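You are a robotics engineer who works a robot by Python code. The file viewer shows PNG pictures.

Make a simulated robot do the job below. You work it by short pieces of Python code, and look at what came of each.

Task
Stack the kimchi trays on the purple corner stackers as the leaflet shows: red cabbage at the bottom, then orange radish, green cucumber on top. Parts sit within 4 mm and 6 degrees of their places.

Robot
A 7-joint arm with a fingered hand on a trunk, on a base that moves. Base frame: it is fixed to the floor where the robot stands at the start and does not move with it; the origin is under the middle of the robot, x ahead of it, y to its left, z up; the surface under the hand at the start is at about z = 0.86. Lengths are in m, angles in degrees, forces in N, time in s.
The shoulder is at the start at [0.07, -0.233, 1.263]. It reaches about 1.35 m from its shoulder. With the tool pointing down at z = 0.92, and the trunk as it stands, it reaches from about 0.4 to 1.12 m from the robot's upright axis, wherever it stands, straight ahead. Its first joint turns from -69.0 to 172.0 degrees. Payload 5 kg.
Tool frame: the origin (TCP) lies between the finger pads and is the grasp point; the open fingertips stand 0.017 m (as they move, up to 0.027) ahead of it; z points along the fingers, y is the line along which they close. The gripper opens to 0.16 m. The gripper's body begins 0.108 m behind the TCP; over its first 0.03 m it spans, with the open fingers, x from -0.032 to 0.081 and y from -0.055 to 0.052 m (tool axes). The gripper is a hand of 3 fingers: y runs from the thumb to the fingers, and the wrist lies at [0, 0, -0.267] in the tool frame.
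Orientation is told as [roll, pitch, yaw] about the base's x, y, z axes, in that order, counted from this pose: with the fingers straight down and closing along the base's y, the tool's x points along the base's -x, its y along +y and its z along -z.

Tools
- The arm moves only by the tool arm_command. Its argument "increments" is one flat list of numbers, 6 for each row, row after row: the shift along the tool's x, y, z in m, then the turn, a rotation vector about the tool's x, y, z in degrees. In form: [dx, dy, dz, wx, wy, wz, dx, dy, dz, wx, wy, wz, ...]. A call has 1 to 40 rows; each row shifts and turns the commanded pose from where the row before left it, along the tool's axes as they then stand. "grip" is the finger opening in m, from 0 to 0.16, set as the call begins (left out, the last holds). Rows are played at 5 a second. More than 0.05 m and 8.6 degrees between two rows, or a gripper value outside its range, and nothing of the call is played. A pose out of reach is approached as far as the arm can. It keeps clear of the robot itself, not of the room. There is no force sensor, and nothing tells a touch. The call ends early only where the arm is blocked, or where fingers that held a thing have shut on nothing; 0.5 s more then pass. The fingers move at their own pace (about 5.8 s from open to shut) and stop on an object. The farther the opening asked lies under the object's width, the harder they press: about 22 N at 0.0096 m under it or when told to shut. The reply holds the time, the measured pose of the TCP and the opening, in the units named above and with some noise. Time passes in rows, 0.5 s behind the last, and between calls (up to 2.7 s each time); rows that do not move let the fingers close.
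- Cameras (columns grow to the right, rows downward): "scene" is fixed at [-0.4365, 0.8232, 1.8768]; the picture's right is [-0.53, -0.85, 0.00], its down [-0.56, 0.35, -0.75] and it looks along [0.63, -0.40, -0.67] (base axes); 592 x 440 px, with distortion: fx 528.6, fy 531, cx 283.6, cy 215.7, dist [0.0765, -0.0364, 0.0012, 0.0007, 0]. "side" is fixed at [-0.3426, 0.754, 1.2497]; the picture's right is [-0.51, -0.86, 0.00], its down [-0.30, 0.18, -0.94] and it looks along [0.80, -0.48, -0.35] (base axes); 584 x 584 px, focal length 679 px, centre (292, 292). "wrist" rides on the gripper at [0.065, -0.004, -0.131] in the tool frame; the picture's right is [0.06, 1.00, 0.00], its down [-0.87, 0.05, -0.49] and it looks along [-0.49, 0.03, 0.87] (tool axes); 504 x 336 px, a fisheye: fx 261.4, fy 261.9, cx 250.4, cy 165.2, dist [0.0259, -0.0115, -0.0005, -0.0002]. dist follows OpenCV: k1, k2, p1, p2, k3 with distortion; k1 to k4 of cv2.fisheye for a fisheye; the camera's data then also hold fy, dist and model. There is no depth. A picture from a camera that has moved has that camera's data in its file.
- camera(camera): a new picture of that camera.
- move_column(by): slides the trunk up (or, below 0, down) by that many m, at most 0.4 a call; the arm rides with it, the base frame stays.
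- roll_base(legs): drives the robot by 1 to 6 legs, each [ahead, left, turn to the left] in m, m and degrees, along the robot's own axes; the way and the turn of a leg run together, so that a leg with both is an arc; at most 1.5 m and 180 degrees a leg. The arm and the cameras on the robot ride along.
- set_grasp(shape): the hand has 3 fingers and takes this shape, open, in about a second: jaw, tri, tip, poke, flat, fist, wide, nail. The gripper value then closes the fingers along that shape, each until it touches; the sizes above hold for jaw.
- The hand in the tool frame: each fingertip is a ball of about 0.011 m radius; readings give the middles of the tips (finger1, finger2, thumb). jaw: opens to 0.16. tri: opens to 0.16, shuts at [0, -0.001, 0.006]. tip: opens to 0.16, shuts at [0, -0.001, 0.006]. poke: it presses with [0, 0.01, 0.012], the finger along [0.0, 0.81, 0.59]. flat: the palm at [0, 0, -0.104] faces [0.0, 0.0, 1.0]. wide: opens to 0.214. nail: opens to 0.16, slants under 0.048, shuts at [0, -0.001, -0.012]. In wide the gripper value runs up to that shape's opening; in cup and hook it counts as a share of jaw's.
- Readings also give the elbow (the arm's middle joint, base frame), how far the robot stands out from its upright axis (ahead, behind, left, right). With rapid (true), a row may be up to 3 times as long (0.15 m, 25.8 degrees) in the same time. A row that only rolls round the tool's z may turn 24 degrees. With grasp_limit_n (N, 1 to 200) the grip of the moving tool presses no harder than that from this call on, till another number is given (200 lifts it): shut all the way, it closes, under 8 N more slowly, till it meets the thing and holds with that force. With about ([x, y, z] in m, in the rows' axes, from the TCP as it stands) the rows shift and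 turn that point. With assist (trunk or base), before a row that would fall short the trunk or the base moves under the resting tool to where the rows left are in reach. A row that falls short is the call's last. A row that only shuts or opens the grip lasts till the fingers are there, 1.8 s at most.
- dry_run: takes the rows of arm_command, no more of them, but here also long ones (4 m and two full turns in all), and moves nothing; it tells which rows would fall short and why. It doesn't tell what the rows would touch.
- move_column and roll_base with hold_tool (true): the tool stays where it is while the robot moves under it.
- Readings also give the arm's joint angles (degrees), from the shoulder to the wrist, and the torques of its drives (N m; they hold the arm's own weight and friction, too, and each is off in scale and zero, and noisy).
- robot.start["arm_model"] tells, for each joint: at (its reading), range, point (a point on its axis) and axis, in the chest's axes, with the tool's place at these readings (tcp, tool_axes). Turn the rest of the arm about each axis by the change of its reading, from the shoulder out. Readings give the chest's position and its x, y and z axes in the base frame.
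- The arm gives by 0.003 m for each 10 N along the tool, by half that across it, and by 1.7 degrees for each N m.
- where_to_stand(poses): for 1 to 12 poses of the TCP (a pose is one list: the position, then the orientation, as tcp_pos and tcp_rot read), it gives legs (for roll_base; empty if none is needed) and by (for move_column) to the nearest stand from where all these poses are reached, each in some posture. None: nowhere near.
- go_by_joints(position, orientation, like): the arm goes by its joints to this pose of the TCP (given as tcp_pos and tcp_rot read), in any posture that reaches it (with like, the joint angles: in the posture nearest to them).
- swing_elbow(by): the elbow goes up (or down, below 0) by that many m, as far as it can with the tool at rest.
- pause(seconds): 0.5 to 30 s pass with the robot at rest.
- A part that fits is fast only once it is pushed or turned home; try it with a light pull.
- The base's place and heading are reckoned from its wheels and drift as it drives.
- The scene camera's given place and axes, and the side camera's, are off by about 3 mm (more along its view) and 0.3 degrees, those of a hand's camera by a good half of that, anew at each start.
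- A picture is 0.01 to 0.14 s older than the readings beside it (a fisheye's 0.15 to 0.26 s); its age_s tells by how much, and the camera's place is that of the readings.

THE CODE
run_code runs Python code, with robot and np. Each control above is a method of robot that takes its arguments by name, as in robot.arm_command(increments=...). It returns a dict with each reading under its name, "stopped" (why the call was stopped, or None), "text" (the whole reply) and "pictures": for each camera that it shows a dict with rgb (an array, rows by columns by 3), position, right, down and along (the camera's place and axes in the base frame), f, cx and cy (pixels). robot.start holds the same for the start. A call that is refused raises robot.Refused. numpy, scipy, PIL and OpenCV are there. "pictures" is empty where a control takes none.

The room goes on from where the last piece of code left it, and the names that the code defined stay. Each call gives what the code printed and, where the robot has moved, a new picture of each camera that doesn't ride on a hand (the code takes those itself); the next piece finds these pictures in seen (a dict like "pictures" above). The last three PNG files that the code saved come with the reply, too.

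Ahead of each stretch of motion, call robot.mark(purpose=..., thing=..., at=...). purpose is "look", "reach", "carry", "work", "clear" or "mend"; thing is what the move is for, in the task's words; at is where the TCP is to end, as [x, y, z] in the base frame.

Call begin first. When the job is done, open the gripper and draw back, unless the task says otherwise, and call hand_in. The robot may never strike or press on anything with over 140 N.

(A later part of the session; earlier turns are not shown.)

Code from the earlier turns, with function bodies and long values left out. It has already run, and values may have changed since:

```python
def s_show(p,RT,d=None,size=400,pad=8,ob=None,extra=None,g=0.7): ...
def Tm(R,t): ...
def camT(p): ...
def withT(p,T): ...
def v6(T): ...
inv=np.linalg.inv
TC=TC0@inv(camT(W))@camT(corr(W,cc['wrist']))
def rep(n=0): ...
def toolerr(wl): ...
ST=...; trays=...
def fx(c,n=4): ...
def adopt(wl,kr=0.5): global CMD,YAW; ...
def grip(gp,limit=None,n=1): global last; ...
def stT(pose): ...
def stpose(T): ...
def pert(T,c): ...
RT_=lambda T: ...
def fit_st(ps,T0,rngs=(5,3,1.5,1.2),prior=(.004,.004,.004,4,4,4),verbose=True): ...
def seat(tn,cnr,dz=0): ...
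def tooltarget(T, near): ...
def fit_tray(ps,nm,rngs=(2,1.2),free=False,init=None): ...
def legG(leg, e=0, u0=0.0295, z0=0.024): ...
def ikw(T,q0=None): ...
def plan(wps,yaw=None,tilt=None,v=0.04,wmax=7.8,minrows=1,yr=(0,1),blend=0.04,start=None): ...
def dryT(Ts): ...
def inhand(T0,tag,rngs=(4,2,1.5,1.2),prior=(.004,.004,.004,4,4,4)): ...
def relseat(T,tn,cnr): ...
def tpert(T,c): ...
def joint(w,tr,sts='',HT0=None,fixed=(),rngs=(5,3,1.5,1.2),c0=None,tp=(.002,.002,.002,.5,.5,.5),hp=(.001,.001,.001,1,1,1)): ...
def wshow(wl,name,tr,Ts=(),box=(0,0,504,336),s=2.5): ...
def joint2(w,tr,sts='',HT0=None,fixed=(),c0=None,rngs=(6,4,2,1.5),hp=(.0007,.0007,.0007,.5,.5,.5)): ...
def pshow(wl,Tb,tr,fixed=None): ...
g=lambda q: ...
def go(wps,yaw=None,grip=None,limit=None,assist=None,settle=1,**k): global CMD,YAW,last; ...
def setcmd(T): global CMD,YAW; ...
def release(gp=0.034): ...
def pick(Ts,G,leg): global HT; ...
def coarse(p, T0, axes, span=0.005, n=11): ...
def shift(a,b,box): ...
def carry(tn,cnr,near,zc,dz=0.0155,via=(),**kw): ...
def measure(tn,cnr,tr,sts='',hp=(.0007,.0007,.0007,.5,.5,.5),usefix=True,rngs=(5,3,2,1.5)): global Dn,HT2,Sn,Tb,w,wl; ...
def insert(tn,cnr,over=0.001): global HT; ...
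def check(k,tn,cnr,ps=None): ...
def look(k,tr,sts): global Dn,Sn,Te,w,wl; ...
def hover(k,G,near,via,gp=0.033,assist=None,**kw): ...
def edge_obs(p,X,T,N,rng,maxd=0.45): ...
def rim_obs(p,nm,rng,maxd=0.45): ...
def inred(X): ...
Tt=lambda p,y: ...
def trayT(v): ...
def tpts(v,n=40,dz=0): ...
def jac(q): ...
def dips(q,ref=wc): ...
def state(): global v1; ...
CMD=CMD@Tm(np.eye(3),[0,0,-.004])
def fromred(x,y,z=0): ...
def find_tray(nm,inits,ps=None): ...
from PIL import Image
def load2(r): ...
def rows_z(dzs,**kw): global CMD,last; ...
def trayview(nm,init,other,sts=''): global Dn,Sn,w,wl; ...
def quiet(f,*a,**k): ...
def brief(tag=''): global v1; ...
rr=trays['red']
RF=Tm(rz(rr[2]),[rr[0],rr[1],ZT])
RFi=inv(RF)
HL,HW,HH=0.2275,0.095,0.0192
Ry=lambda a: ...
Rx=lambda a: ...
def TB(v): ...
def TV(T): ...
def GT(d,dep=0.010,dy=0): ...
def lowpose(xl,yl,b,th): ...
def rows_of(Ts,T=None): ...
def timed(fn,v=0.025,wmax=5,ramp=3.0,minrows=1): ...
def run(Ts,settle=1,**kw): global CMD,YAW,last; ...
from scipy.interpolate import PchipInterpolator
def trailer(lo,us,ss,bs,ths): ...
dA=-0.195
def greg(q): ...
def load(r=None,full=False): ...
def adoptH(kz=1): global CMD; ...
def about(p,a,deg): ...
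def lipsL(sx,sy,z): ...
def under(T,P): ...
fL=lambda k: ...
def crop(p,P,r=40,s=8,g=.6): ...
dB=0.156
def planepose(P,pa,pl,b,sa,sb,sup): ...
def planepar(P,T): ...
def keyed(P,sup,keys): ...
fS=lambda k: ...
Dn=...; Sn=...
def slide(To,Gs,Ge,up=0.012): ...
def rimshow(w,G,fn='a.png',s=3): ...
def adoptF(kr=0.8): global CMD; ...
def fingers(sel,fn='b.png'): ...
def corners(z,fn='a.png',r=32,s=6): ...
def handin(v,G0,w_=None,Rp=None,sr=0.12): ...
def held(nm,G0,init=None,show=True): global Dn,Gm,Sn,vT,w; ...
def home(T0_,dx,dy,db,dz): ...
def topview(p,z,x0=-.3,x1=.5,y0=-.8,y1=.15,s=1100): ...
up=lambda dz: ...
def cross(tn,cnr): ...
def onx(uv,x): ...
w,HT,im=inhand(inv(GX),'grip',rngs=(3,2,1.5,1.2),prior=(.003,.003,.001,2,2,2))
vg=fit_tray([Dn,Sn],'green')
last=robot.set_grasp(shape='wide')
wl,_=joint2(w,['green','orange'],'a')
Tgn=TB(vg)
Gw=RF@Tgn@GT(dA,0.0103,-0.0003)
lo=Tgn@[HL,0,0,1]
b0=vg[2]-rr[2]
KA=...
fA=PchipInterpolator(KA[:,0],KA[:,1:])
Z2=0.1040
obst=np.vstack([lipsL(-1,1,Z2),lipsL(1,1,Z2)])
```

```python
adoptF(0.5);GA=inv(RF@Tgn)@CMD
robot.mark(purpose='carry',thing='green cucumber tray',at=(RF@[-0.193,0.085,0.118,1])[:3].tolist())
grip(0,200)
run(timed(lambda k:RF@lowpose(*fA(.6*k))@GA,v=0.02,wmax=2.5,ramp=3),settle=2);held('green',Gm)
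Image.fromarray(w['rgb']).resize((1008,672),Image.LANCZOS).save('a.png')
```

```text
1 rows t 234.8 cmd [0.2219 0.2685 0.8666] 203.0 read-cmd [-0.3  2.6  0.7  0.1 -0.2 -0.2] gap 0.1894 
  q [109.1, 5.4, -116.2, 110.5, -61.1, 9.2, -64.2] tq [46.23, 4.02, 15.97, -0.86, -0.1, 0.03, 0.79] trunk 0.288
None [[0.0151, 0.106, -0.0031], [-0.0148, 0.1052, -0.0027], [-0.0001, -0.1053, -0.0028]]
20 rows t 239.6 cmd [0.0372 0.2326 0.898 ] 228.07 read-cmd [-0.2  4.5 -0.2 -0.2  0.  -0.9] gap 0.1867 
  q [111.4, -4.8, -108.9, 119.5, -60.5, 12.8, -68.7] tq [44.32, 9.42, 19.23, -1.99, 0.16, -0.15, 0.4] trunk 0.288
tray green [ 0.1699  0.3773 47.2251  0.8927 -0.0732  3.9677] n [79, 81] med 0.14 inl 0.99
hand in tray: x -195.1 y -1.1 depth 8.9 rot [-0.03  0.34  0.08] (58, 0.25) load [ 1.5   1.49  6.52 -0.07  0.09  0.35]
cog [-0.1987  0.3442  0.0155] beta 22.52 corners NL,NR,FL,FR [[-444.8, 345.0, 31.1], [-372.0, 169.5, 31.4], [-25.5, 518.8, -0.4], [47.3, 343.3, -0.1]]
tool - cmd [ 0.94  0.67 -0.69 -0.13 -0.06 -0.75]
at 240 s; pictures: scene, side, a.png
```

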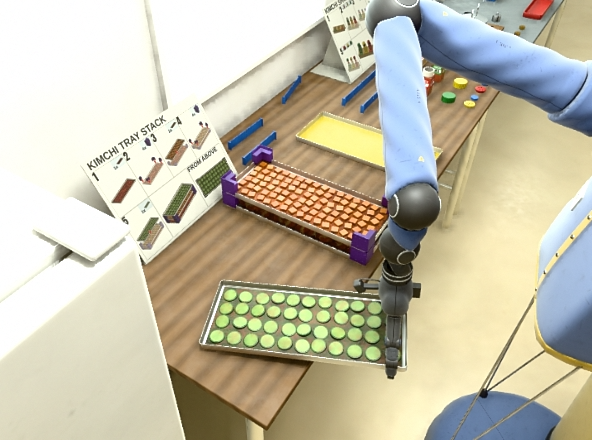

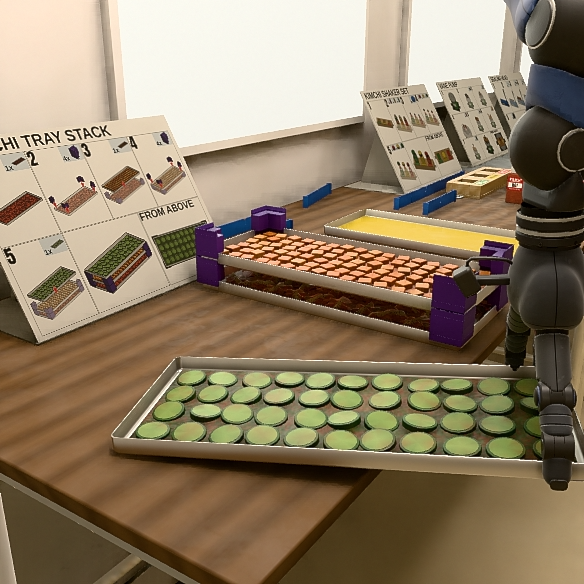

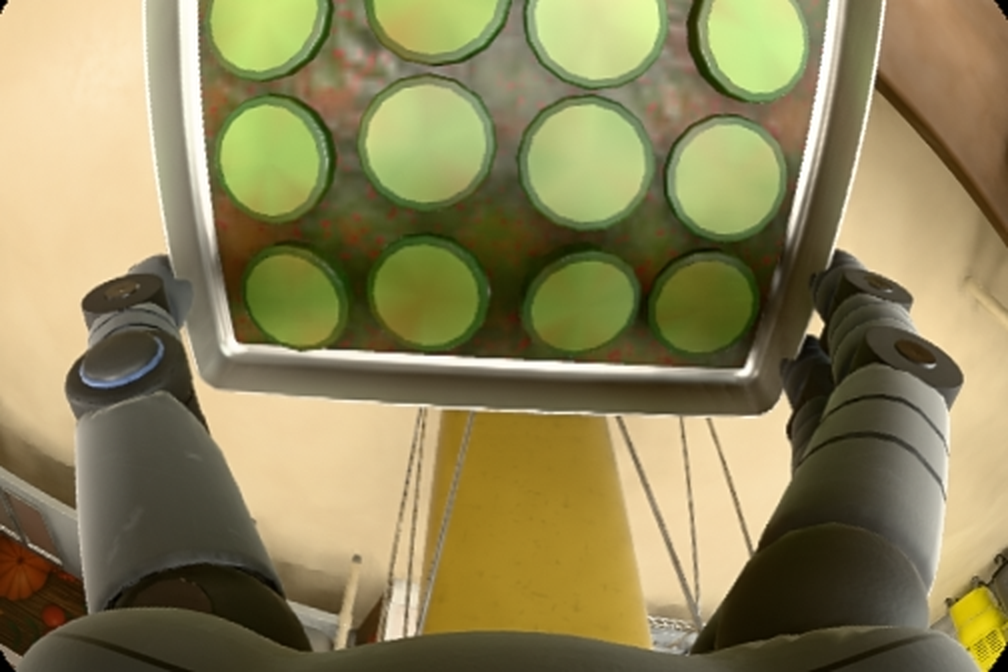

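```python
k6=fA(.6)
KA2=np.array([[0,*k6],[.42,.010,.433,33,17.2],[.75,.010,.433,49,18],[1,.010,.433,59.5,16.6]]);fA2=PchipInterpolator(KA2[:,0],KA2[:,1:])
gaps=[]
for k in np.linspace(0,1,41):
    L=obst@inv(lowpose(*fA2(k))).T;gaps.append(np.maximum(np.maximum(abs(L[:,0])-HL,abs(L[:,1])-HW-.022),-L[:,2]).min())
print(np.round(np.array(gaps)*1e3));assert min(gaps)>0.009
run(timed(lambda k:RF@lowpose(*fA2(k))@GA,v=0.019,wmax=3,ramp=4),settle=2);held('green',Gm);print(under(TB(vT),lipsL(-1,1,Z2)))
```

```text
[98. 96. 94. 91. 89. 85. 82. 78. 74. 70. 66. 61. 57. 52. 47. 42. 36. 31. 25. 18. 17. 16. 15. 14. 13. 15. 16. 17. 18. 18. 19. 19. 19. 19. 18. 17. 16.
 15. 14. 13. 11.]
23 rows t 244.5 cmd [0.2811 0.1434 0.9871] 264.2 read-cmd [-3.   2.3 -2.1 -0.  -0.1 -0.2] gap 0.1866 
  q [123.9, 9.7, -122.2, 114.4, -65.5, 33.1, -132.2] tq [47.3, 6.15, 17.07, -5.53, -0.65, 0.58, 0.64] trunk 0.288
tray green [ 0.2994  0.3304 84.3811  0.9403 -0.0076 15.9494] n [84, 85] med 0.1 inl 0.88
hand in tray: x -194.7 y -0.9 depth 8.4 rot [-0.04  0.72 -0.1 ] (70, 0.26) load [ 1.47  0.46  6.83  0.32 -0.2   0.02]
cog [-0.1021  0.2434  0.0638] beta 59.68 corners NL,NR,FL,FR [[-294.6, 102.5, 126.3], [-130.6, 6.6, 126.3], [-73.7, 480.2, 1.3], [90.3, 384.3, 1.3]]
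tool - cmd [ 0.66 -1.63 -1.43 -0.09 -0.1   0.09]
[-171.8   -1.    -7.3]
at 244 s; pictures: scene, side
```

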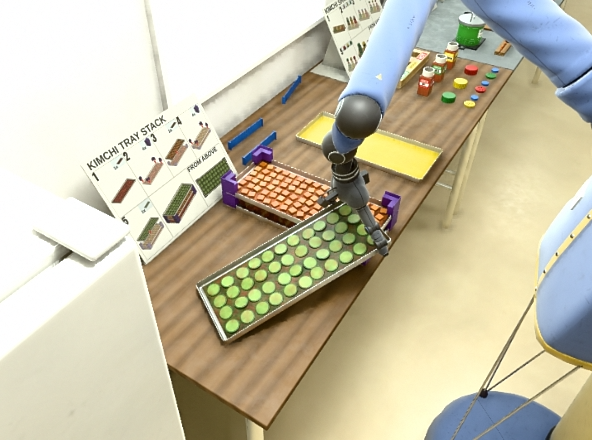

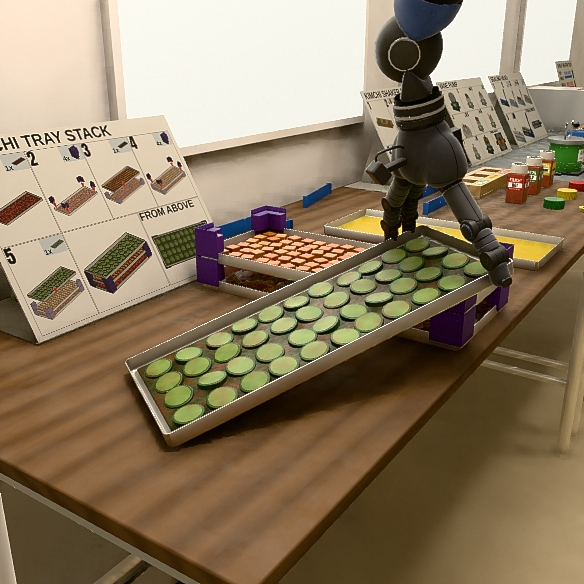

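```python
adoptH();T0_=TB(vT);G_=inv(RF@T0_)@CMD;cl=T0_@[HL,HW,0,1];cr=T0_@[HL,-HW,0,1]
run(timed(lambda k:RF@about(cl,cl[:3]-cr[:3],-1.25*k)@T0_@G_,v=0.005),settle=2);held('green',Gm);print(under(TB(vT),lipsL(-1,1,Z2)))
Tf=check('a','orange','NL',[Dn]);check('b','red','NL',[Dn])
Image.fromarray(np.hstack([crop(Dn,[-.21,.08,.07],50,7),s_show(Dn,RT_(seat('orange','NL')),size=700,pad=20)])).save('a.png')
```

```text
7 rows t 245.9 cmd [0.2815 0.1391 0.9769] 264.21 read-cmd [-1.7  5.   1.7  0.1  0.1 -0.3] gap 0.1867 
  q [123.3, 10.6, -122.1, 115.4, -64.7, 31.1, -131.5] tq [45.87, 5.36, 14.52, -3.65, -1.38, 0.95, 0.71] trunk 0.288
tray green [ 0.2999  0.3306 84.3959  0.9363 -0.0139 14.9607] n [90, 77] med 0.1 inl 0.95
hand in tray: x -194.7 y -1.1 depth 8.6 rot [ 0.1   0.29 -0.22] (72, 0.27) load [-1.31 -0.65  3.52  0.31  0.11 -0.05]
cog [-0.1014  0.2437  0.0597] beta 59.7 corners NL,NR,FL,FR [[-294.4, 101.8, 118.4], [-130.3, 6.0, 118.5], [-72.5, 481.3, 0.9], [91.5, 385.5, 1.0]]
tool - cmd [ 0.88  1.96  1.32  0.1  -0.02 -0.04]
[-173.5   -0.4   -0.5]
a NL [1] slot err mm: corner [0.  0.8 0.6] x-end [0.  0.9 0.6] y-end [-0.   0.8  0.6] yaw,tilt [ 0.1  0.1 -0.1]
b NL [50] slot err mm: corner [ 0.3  0.5 -0.2] x-end [ 0.3  0.7 -0.2] y-end [0.1 0.5 0. ] yaw,tilt [0.3 0.3 0. ]
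at 246 s; pictures: scene, side, a.png
```

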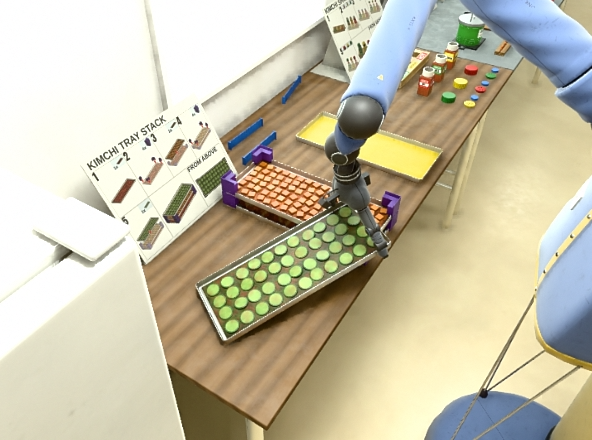

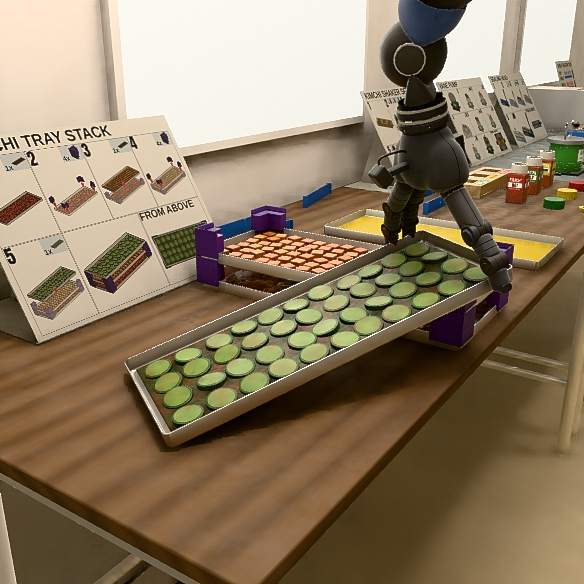

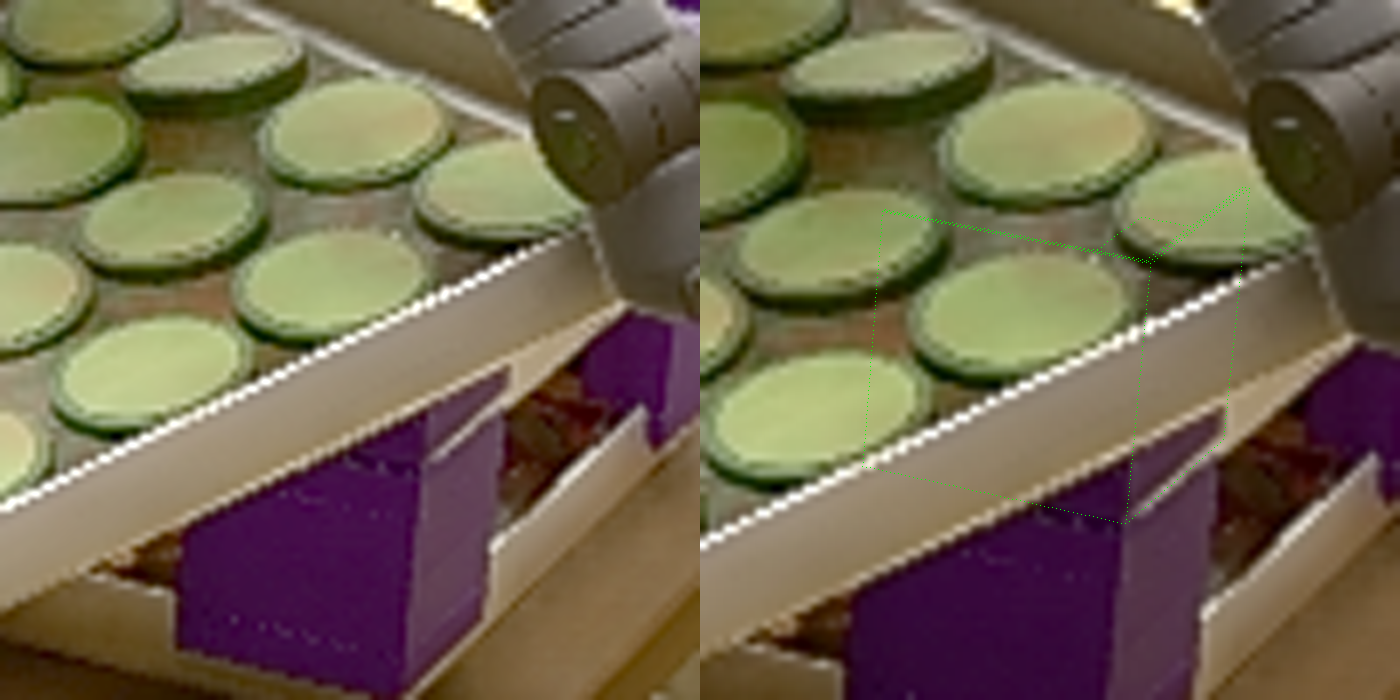

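```python
adoptH();Tgn=TB(vT);P2=[-0.2311,-0.076,Z2];ZL2=0.1047;sup2=np.vstack([lipsL(-1,1,ZL2),lipsL(-1,-1,ZL2)])
k0=planepar(P2,Tgn);print(np.round(k0,4))
fB=keyed(P2,sup2,[[0]+k0,[.15,k0[0]+.02,-.052,59,-.03,-.055],[.3,-.235,-.068,57,-.03,-.04],[.42,-.172,-.076,50,0,0.003],[.55,-.175,-.076,40,.02,0],[.8,-.195,-.076,17,.036,0],[1,-.2175,-.076,0,.036,0]])
dr=robot.dry_run(increments=rows_of([RF@Tgn@GT(d) for d in np.linspace(dA,dB,6)]+[RF@fB(k)@GT(dB) for k in np.linspace(0,1,24)]).ravel().tolist())['text'];print(dr)
if dr.startswith('every row'):
    robot.mark(purpose='reach',thing='green cucumber tray',at=(RF@Tgn@GT(dB))[:3,3].tolist())
    grip(0.203);held('green',Gm@Tm(np.eye(3),[0,0,0.002]),init=vT);print(v6(inv(Tgn)@TB(vT)))
    Image.fromarray(np.hstack([crop(Dn,[-.21,.08,.07],50,7),s_show(Dn,RT_(seat('orange','NL')),size=700,pad=20)])).save('a.png')
```

```text
[-0.3534 -0.0494 59.6933 -0.1346 -0.2308]
every row is in reach
fingertips at the last pose, as now bent (base frame): [[0.68, 0.131, 0.991], [0.653, 0.118, 0.99], [0.577, 0.314, 0.993]]
1 rows t 247.1 cmd [0.2824 0.1411 0.9782] 264.21 read-cmd [-3.2  2.3 -1.3  0.1  0.1 -0.3] gap 0.202 
  q [123.2, 10.6, -122.2, 115.4, -64.6, 31.0, -131.5] tq [43.57, 4.7, 14.44, -3.9, -0.84, 0.35, 0.7] trunk 0.288
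None [[0.0145, 0.113, -0.0087], [-0.0148, 0.1122, -0.0079], [0.0, -0.1142, -0.0092]]
tray green [ 0.2999  0.3304 84.3813  0.9362 -0.0288 14.9582] n [90, 77] med 0.11 inl 0.94
hand in tray: x -195.0 y -0.9 depth 9.8 rot [ 0.11  0.37 -0.25] (75, 0.25) load [ 0.45 -0.33 -0.21  0.16  0.09  0.  ]
cog [-0.1015  0.2434  0.0597] beta 59.68 corners NL,NR,FL,FR [[-294.5, 101.6, 118.3], [-130.5, 5.7, 118.4], [-72.6, 481.1, 0.9], [91.4, 385.2, 1.0]]
tool - cmd [-0.28 -0.83 -1.07  0.02 -0.02 -0.09]
[-0.2341 -0.0378 -0.1033 -0.0109 -0.0025 -0.016 ]
at 247 s; pictures: scene, side, a.png
```

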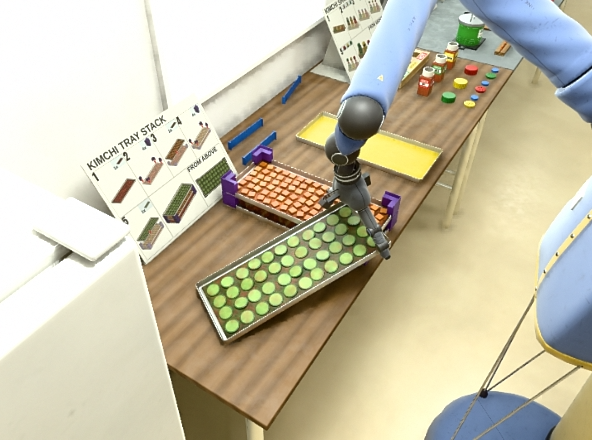

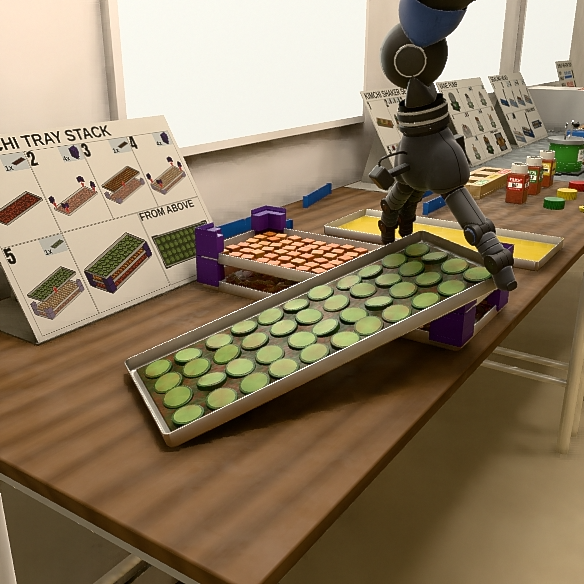

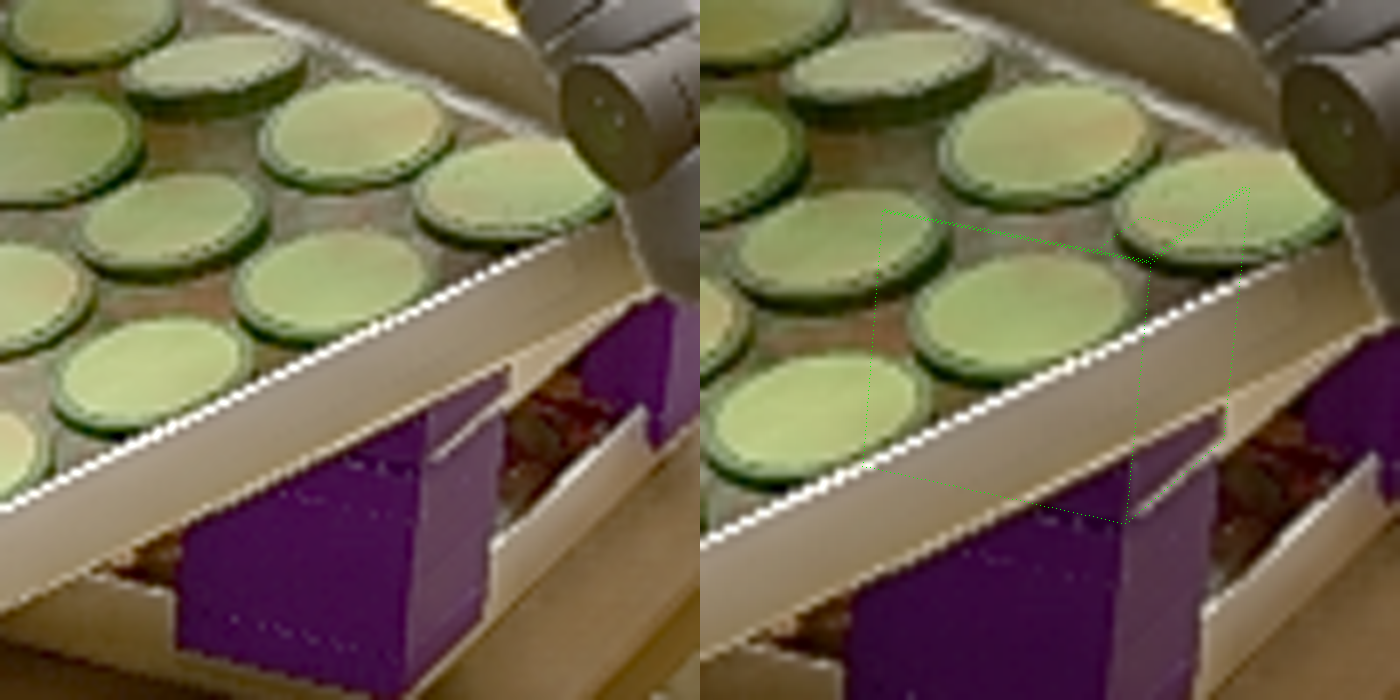

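```python
adoptH();Tgn=TB(vT);dB=0.155
Ts=timed(slide(Tgn,inv(RF@Tgn)@CMD,GT(dB,0.0105,-0.002)),v=0.04,ramp=2.4)
run(Ts,settle=2);held('green',GT(dB,0.0105,0),init=vT)
Image.fromarray(w['rgb']).resize((1008,672),Image.LANCZOS).save('a.png')
```

```text
13 rows t 251.5 cmd [0.3163 0.4765 0.8861] 264.38 read-cmd [-0.8  3.7  1.3  0.1 -0.1 -0.5] gap 0.2021 
  q [102.4, -21.6, -126.2, 48.0, -82.8, 40.0, -165.6] tq [54.09, 7.66, 9.86, -7.73, -1.13, 0.13, 0.75] trunk 0.288
tray green [ 0.2997  0.3316 84.283   0.9361 -0.0802 15.0337] n [89, 76] med 0.09 inl 0.99
hand in tray: x 156.5 y -0.6 depth 8.9 rot [ 0.06  0.23 -0.14] (118, 0.24) load [ 0.93  0.08 -0.29 -0.03  0.31 -0.01]
cog [-0.1012  0.2446  0.0595] beta 59.58 corners NL,NR,FL,FR [[-294.4, 103.2, 118.4], [-130.5, 7.1, 118.7], [-71.8, 482.1, 0.4], [92.1, 386.0, 0.6]]
tool - cmd [-1.05  3.17  0.87 -0.3  -0.   -0.25]
at 251 s; pictures: scene, side, a.png
```

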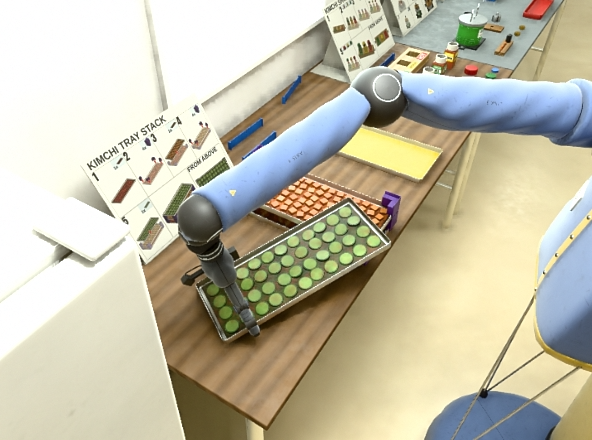

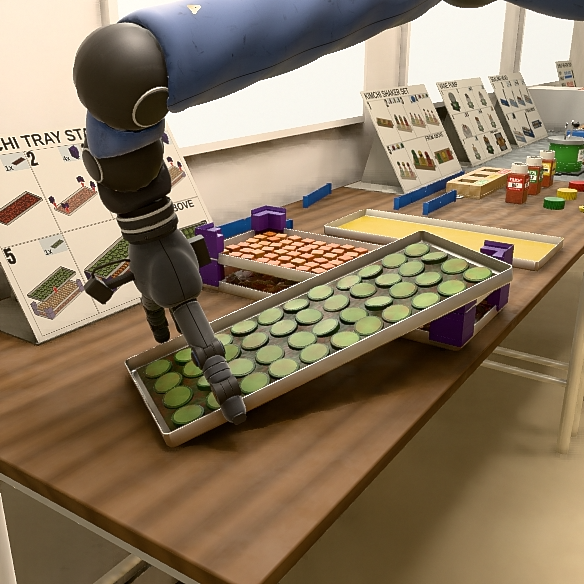

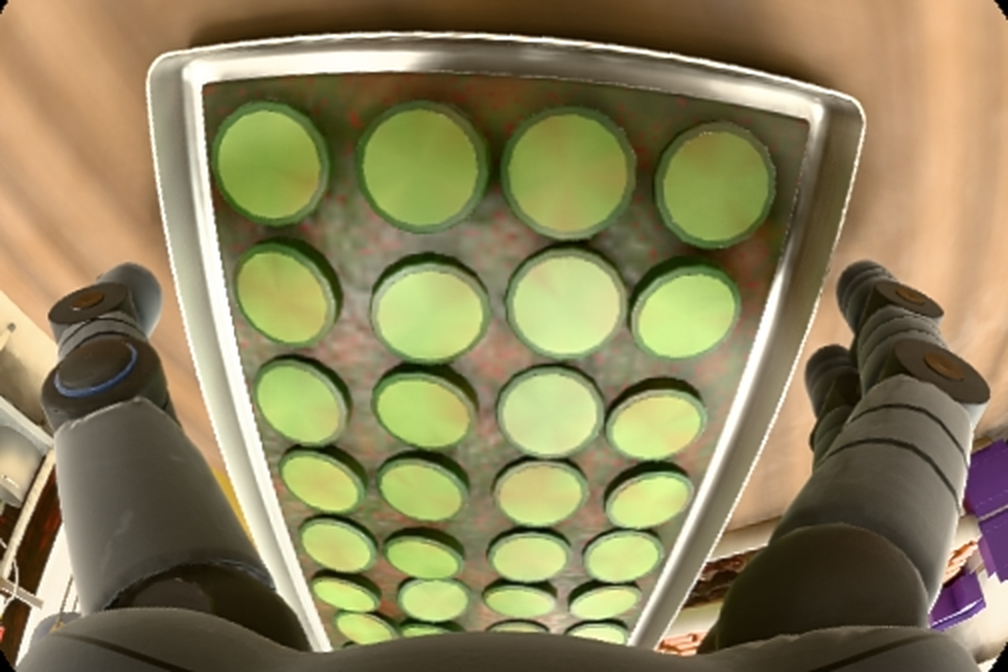

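```python
adoptH();Tgn=TB(vT)
robot.mark(purpose='carry',thing='green cucumber tray',at=(RF@[dB,0,0.105,1])[:3].tolist())
rows_z([.0023,0,0,0],grip=0,grasp_limit_n=200);print(last['fingertips'],load())
assert 0.18<last['finger_gap']<0.198
GB=inv(RF@Tgn)@CMD;cN=[-0.1857,0.0986,ZL2]
fU=lambda k:Tm(np.eye(3),[0,0,0.002*min(1,k*5)])@about(cN,Tgn[:3,1],-11.5*k)@Tgn
print(planepar(P2,fU(1)))
run(timed(lambda k:RF@fU(k)@GB,v=0.009,wmax=1.6),settle=2);held('green',GB)
print(np.round(planepar(P2,TB(vT)),4),[under(TB(vT),lipsL(a,b,Z2)) for a,b in((-1,1),(-1,-1))])
Image.fromarray(np.hstack([crop(Dn,[-.21,.08,.07],50,7),s_show(Dn,RT_(seat('orange','NL')),size=700,pad=20)])).save('a.png')
```

```text
None
4 rows t 252.7 cmd [0.3152 0.4791 0.8847] 264.38 read-cmd [ 1.2  0.4 -0.   0.1  0.2 -0.5] gap 0.1915 
  q [102.2, -21.6, -126.2, 47.9, -82.8, 40.1, -165.6] tq [51.83, 6.89, 9.68, -6.35, -1.2, 0.36, 0.73] trunk 0.288
[[0.0148, 0.103, -0.0024], [-0.0151, 0.1035, -0.0017], [-0.0004, -0.1071, -0.0052]] [-0.5   0.97 -2.81 -0.06  0.23  0.02]
[np.float64(-0.3485493490419192), np.float64(-0.05027392144991116), np.float64(59.58786662252532), np.float64(-0.030062633085775618), np.float64(-0.05395917846888432)]
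13 rows t 255.4 cmd [0.316  0.4881 0.9525] 264.39 read-cmd [ 2.  -1.7  0.4 -0.1  0.2 -0.3] gap 0.1929 
  q [110.7, -11.8, -120.1, 66.9, -69.0, 33.4, -150.4] tq [58.49, 12.18, 15.56, -8.66, -0.86, 0.33, 0.79] trunk 0.288
tray green [ 0.2995  0.3325 84.4228  0.9718  0.0971  3.4029] n [81, 86] med 0.13 inl 0.95
hand in tray: x 154.3 y -2.8 depth 9.7 rot [ 0.    0.21 -0.1 ] (107, 0.23) load [-0.52 -0.22  6.91  0.14  0.14 -0.06]
cog [-0.0991  0.2489  0.0946] beta 59.72 corners NL,NR,FL,FR [[-295.6, 100.6, 108.2], [-131.5, 4.8, 107.9], [-66.6, 492.9, 81.2], [97.5, 397.1, 80.9]]
tool - cmd [ 1.2  -3.18  0.39 -0.14  0.15 -0.07]
[-0.3477 -0.0498 59.725  -0.0314 -0.0505] [array([-173.7,   -0.9,   -0.9]), None]
at 255 s; pictures: scene, side, a.png
```

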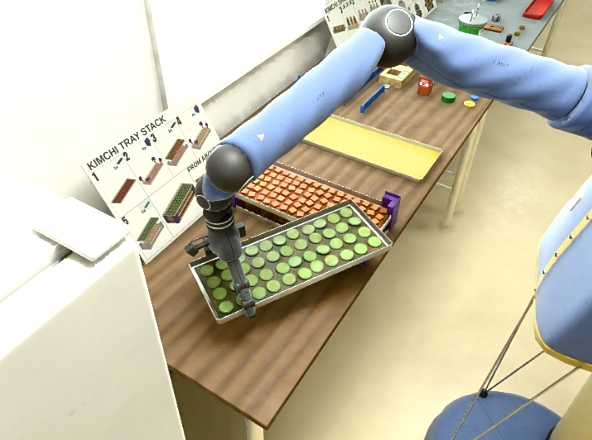

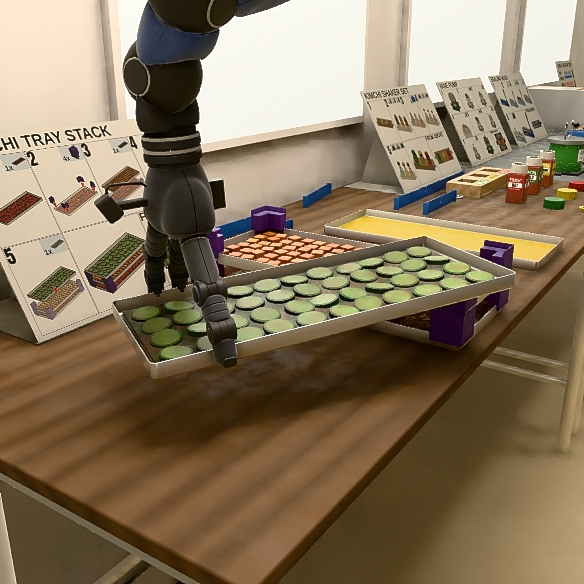

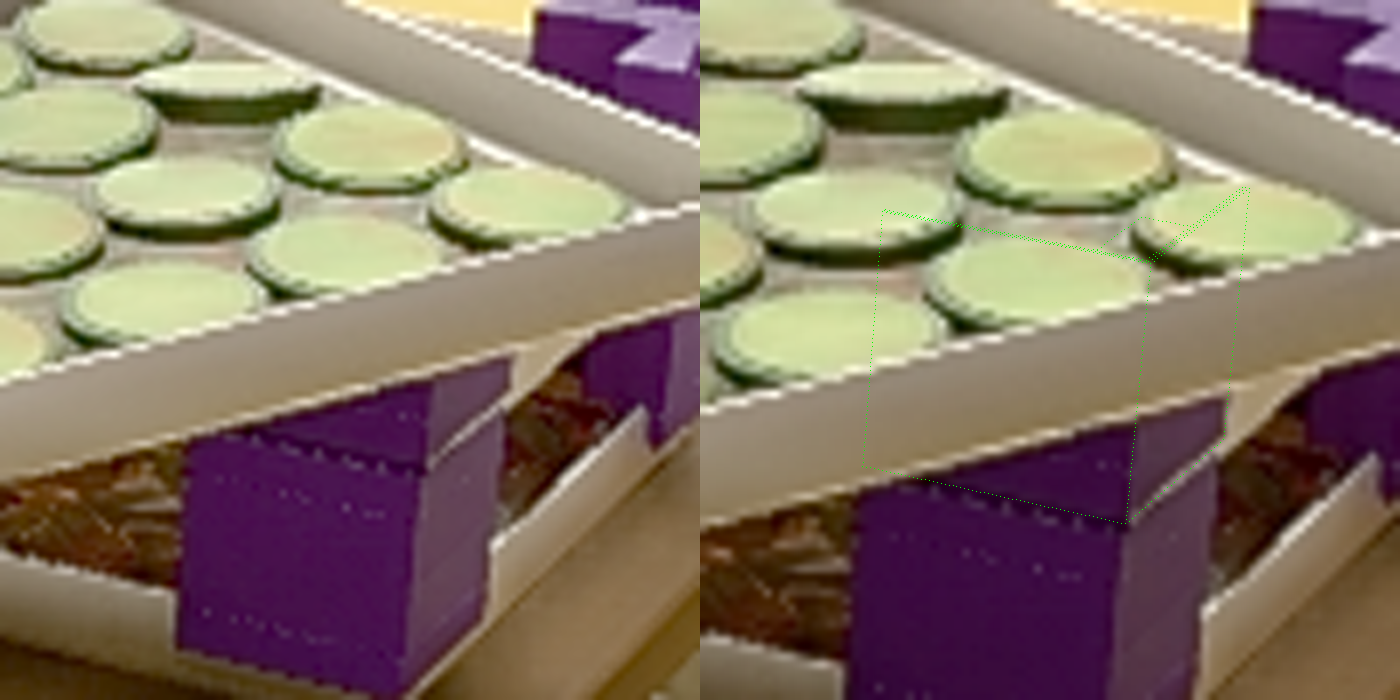

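```python
adoptH();GB=inv(RF@TB(vT))@CMD;k0=planepar(P2,TB(vT))
fB=keyed(P2,sup2,[[0]+k0,[.58,-.228,-.068,57,-.03,-.045],[1,-.170,-.076,50,0.003,0.001]])
run(timed(lambda k:RF@fB(k)@GB,v=0.017,wmax=2),settle=2);held('green',Gm)
print(np.round(planepar(P2,TB(vT)),4),[under(TB(vT),lipsL(a,b,Z2)) for a,b in((-1,1),(-1,-1))])
fit_tray([Dn,Sn],'orange');check('f','orange','FR');check('g','orange','FL');check('b','red','NL',[Dn])
Image.fromarray(np.hstack([crop(Dn,[-.21,.08,.07],50,7),s_show(Dn,RT_(seat('orange','NL')),size=700,pad=20)])).save('a.png')
```

```text
16 rows t 258.7 cmd [0.3301 0.3132 0.973 ] 254.67 read-cmd [-1.1  1.1  0.4 -0.2  0.1 -1. ] gap 0.1885 
  q [113.8, 9.1, -113.2, 98.8, -67.8, 20.0, -129.5] tq [53.38, 5.48, 18.01, -3.97, -0.97, 0.38, 0.51] trunk 0.288
tray green [ 0.2834  0.1661 74.015   0.9829 -0.0273 -0.1893] n [67, 89] med 0.17 inl 0.89
hand in tray: x 154.2 y -4.2 depth 9.2 rot [-0.17  0.27 -0.01] (104, 0.25) load [-1.43 -0.86  4.1  -0.04  0.31  0.23]
cog [-0.1826  0.1053  0.1056] beta 49.31 corners NL,NR,FL,FR [[-403.0, -5.2, 104.8], [-258.9, -129.1, 104.9], [-106.3, 339.8, 106.3], [37.7, 215.9, 106.4]]
tool - cmd [-0.21 -0.03  1.18 -0.16  0.08 -0.66]
[-0.1691 -0.0814 49.3143  0.0025  0.0022] [array([-71.2,   2.8,  -1.4]), array([-179.4,  -90.3,   -1.1])]
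tray orange [ 0.4942  0.1456 25.2805  0.925  -0.     -0.    ] n [25, 30] med 0.19 inl 0.85
f FR [50, 32] slot err mm: corner [-0.  -0.1  0.4] x-end [-0.  -0.1  0. ] y-end [ 0.  -0.1  0.2] yaw,tilt [-0.  -0.4  0.6]
g FL [48, 22] slot err mm: corner [-1.1  2.2 -0.1] x-end [-1.1  2.3 -0.4] y-end [-1.2  2.2 -0.1] yaw,tilt [0.1 0.  0.5]
b NL [39] slot err mm: corner [ 1.3  0.6 -0.5] x-end [1.3 0.7 0.5] y-end [ 1.1  0.6 -0.3] yaw,tilt [ 0.2  0.4 -1.6]
at 259 s; pictures: scene, side, a.png
```

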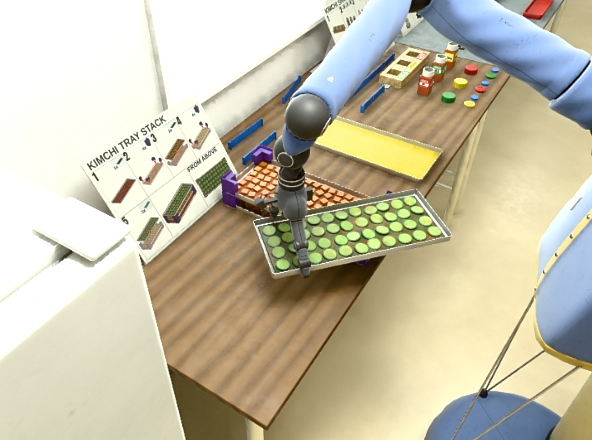

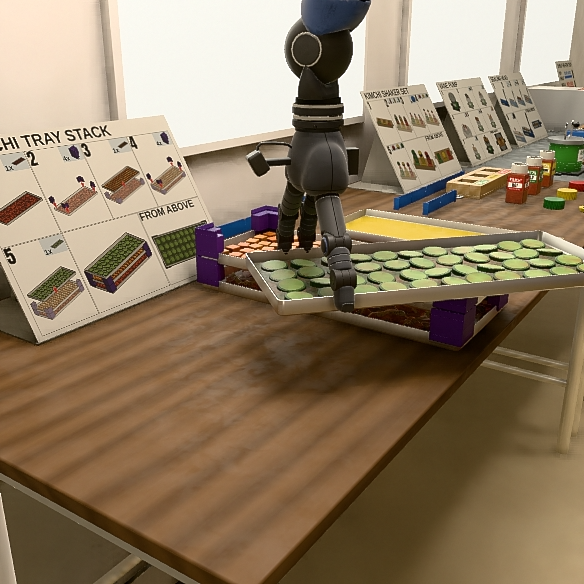

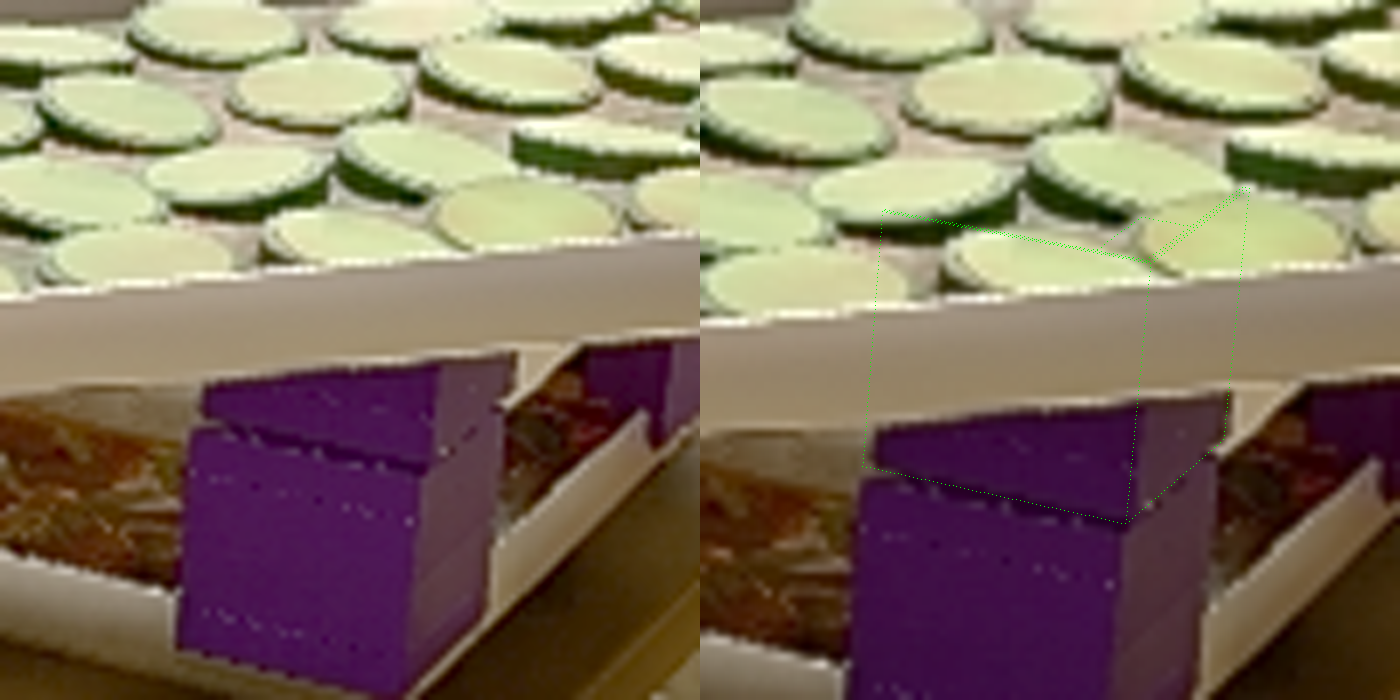

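```python
adoptH();GB=GB.copy();GB[:3,3]=Gm[:3,3];k0=planepar(P2,RFi@CMD@inv(GB));print(np.round(k0,4))
sup2=np.vstack([lipsL(-1,1,.105),lipsL(-1,-1,.105)])
fB=keyed(P2,sup2,[[0]+k0,[.22,-.178,-.077,40,.018,0],[.65,-.196,-.076,17,.034,0],[1,-.2165,-.076,0,.034,0]])
run(timed(lambda k:RF@fB(k)@GB,v=0.019,wmax=3),settle=2);held('green',Gm)
print(np.round(planepar(P2,TB(vT)),4),[under(TB(vT),lipsL(a,b,Z2)) for a,b in((-1,1),(-1,-1),(1,1),(1,-1))],last['fingertips'])
def lipchk():
    for tn,k,cn_,ps in (('orange','a','NL',[Dn,Sn]),('orange','c','NR',[Dn]),('orange','g','FL',[Dn,Sn]),('red','b','NL',[Dn,Sn]),('red','d','NR',[Dn]),('red','e','FL',[Dn,Sn])):
        Tf,ob=fit_st(ps,seat(tn,cn_),rngs=(2.5,1.5,1.2),prior=(.002,.002,.002,2,2,2),verbose=False);print(tn,cn_,[len(o[0]) for o in ob],'lip',(RFi@Tf@[0,0,.045,1]*1e3)[:3].round(1),end=' ');relseat(Tf,tn,cn_)
lipchk();corners(.075,r=48,s=4)
Image.fromarray(w['rgb']).resize((1008,672),Image.LANCZOS).save('b.png')
```

```text
[-0.17   -0.0776 50.      0.003   0.001 ]
22 rows t 264.0 cmd [0.6214 0.201  0.9856] 204.66 read-cmd [-2.1  2.4 -0.7 -0.2  0.   0.1] gap 0.1903 
  q [112.5, 23.9, -119.0, 83.0, -72.7, 20.5, -112.1] tq [62.31, -0.86, 20.82, -6.26, -0.19, -0.21, 0.91] trunk 0.288
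tray green [ 0.4791  0.1401 25.1287  0.9888 -0.0601 -1.8027] n [75, 84] med 0.12 inl 0.99
hand in tray: x 154.3 y -3.4 depth 9.2 rot [-0.21  0.09 -0.15] (101, 0.25) load [ 0.1  -0.57  8.46  0.27 -0.09 -0.15]
cog [-0.0152 -0.0001  0.1116] beta 0.43 corners NL,NR,FL,FR [[-243.3, 93.2, 104.3], [-241.9, -96.7, 104.5], [211.5, 96.6, 118.6], [212.9, -93.3, 118.8]]
tool - cmd [-1.01  1.58 -1.1  -0.19  0.11  0.31]
[-0.2166 -0.0743  0.4289  0.0315 -0.0008] [array([-215.4,   91.2,   -0.7]), array([-216.4,  -51.5,   -0.8]), None, None] [[0.015, 0.102, -0.0012], [-0.0148, 0.1019, -0.0009], [0.0008, -0.1069, -0.0053]]
orange NL [53, 11] lip [-231.8   97.7  104.7] slot err mm: corner [ 0.4 -0.1  1.2] x-end [0.4 0.7 0.8] y-end [-0.4 -0.1  1.2] yaw,tilt [1.2 0.  0.5]
orange NR [11] lip [-230.8  -99.2  103.8] slot err mm: corner [0.5 0.6 0.4] x-end [ 0.4 -0.7  0.3] y-end [1.8 0.6 0.5] yaw,tilt [-2.   0.2  0.1]
orange FL [42, 13] lip [231.3  99.4 103.4] slot err mm: corner [ 0.4  0.9 -0. ] x-end [ 0.4  0.7 -0.2] y-end [0.5 0.9 0.5] yaw,tilt [-0.2  0.8  0.2]
red NL [48, 20] lip [-231.7   99.6   55.1] slot err mm: corner [ 0.9  0.5 -0.4] x-end [0.9 0.7 0.7] y-end [ 0.7  0.5 -0.1] yaw,tilt [ 0.3  0.5 -1.7]
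red NR [21] lip [-230.6  -98.6   55.5] slot err mm: corner [ 1.2  0.5 -0.2] x-end [ 1.2 -0.2 -0.2] y-end [ 1.9  0.4 -0.2] yaw,tilt [-1.  -0.1  0. ]
red FL [32, 15] lip [233.3  97.9  54.8] slot err mm: corner [-0.5  0.5 -0.9] x-end [-0.5  0.2 -0. ] y-end [-0.2  0.5 -1.5] yaw,tilt [-0.5 -0.9 -1.3]
at 264 s; pictures: scene, side, a.png, b.png
```

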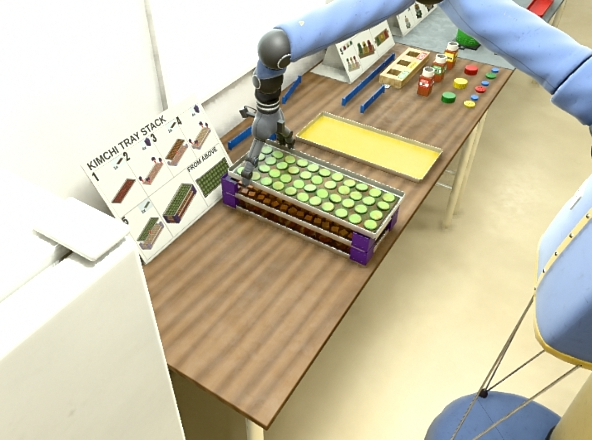

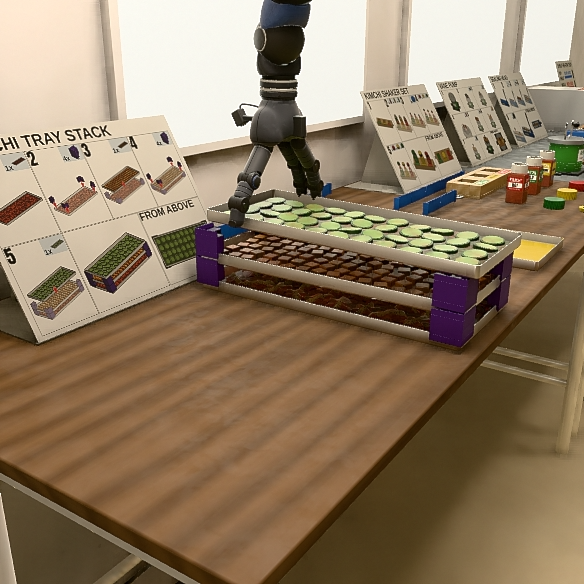

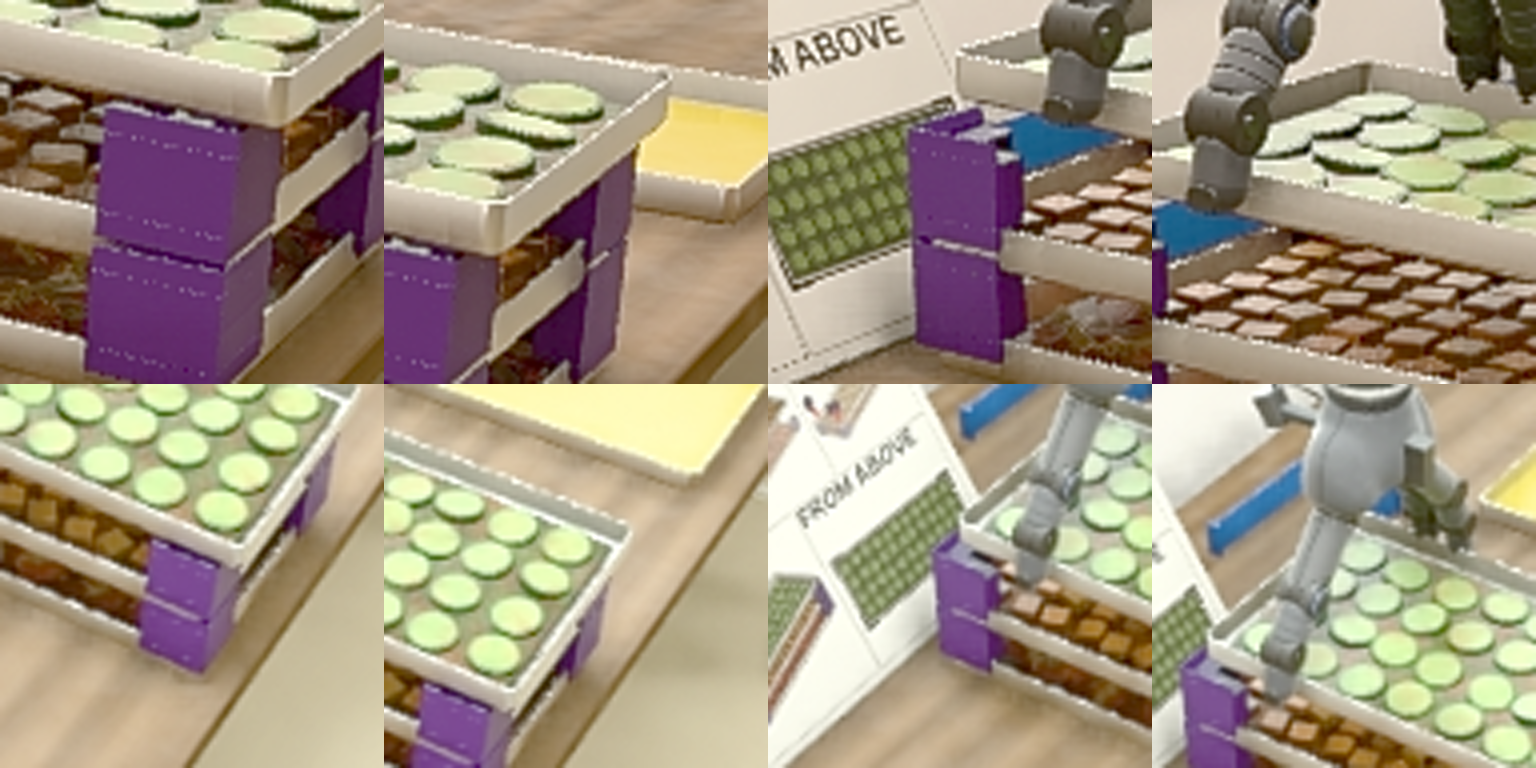

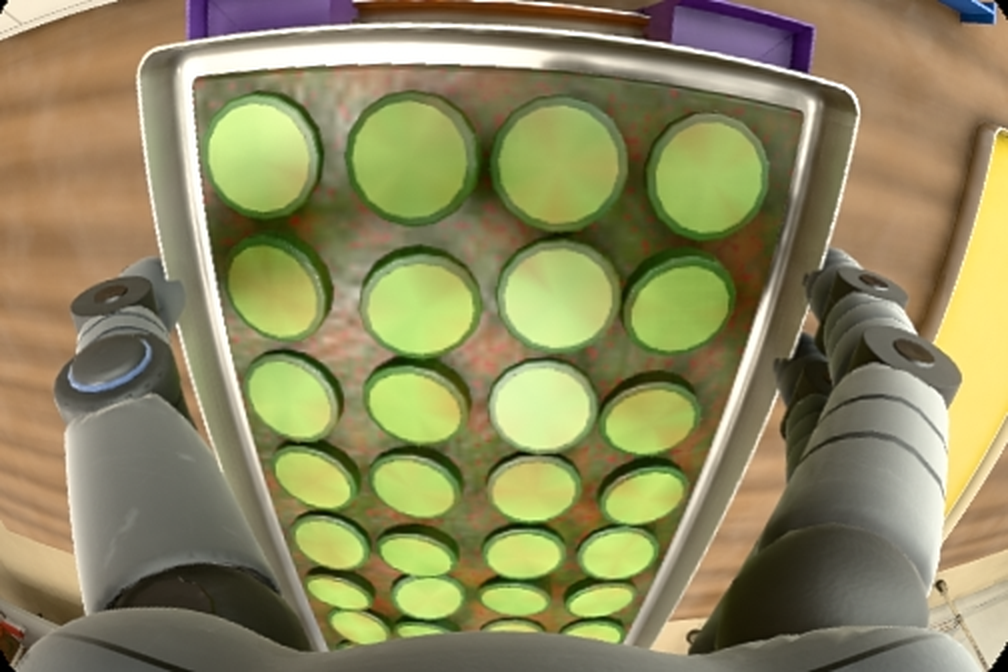

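```python
wl=withT(w,RF@TB(vT)@Gm@TC);wl2,_=joint2(w,['orange'],'fg',c0=toolerr(wl)/[1e3,1e3,1e3,1,1,1],rngs=(4,3,2,1.5))
Tw=RFi@camT(wl2)@inv(TC)@inv(Gm);fe_w=(Tw@[HL,0,0,1])[:3];fe_f=(TB(vT)@[HL,0,0,1])[:3];print('far end wrist',fe_w*1e3,'fixed',fe_f*1e3)
To=TB(np.r_[trays['orange'],.925,0,0]);print('orange ends',(To@[HL,0,0,1])[:3]*1e3,(To@[-HL,0,0,1])[:3]*1e3)
if abs(fe_w[1]-fe_f[1])<0.002:
    adoptH();T0_=TB(vT);G_=inv(RF@T0_)@CMD;dy=(To@[HL,0,0,1])[1]-(fe_w[1]+fe_f[1])/2
    def f1(k):
        b=min(1,k/.45);return Tm(np.eye(3),[0.008*k,dy*b,0])@about([-.2311,0,.1047],[0,1,0],2.6*k)@about(fe_f,[0,0,1],-0.36*b)@T0_
    robot.mark(purpose='work',thing='green cucumber tray into the stackers',at=(RF@[dB,0,0.105,1])[:3].tolist())
    run(timed(lambda k:RF@f1(k)@G_,v=0.004,ramp=2),settle=2);held('green',Gm);lipchk();corners(.075,r=48,s=4)
    Image.fromarray(w['rgb']).resize((1008,672),Image.LANCZOS).save('b.png')
```

```text
joint [(1, 3.57, 0.0), (52, 0.79, 0.94), (47, 0.57, 0.98)] 
  tool [ 0.39 -2.76  1.46 -0.32  1.71  1.43] hand [0. 0. 0. 0. 0. 0.]
far end wrist [211.3371  -1.3553 119.4132] fixed [212.199    1.6515 118.7479]
orange ends [227.8423   0.4662  47.7747] [-227.1565   -0.5815   47.7747]
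at 264 s; pictures: none, as the robot has not moved
```

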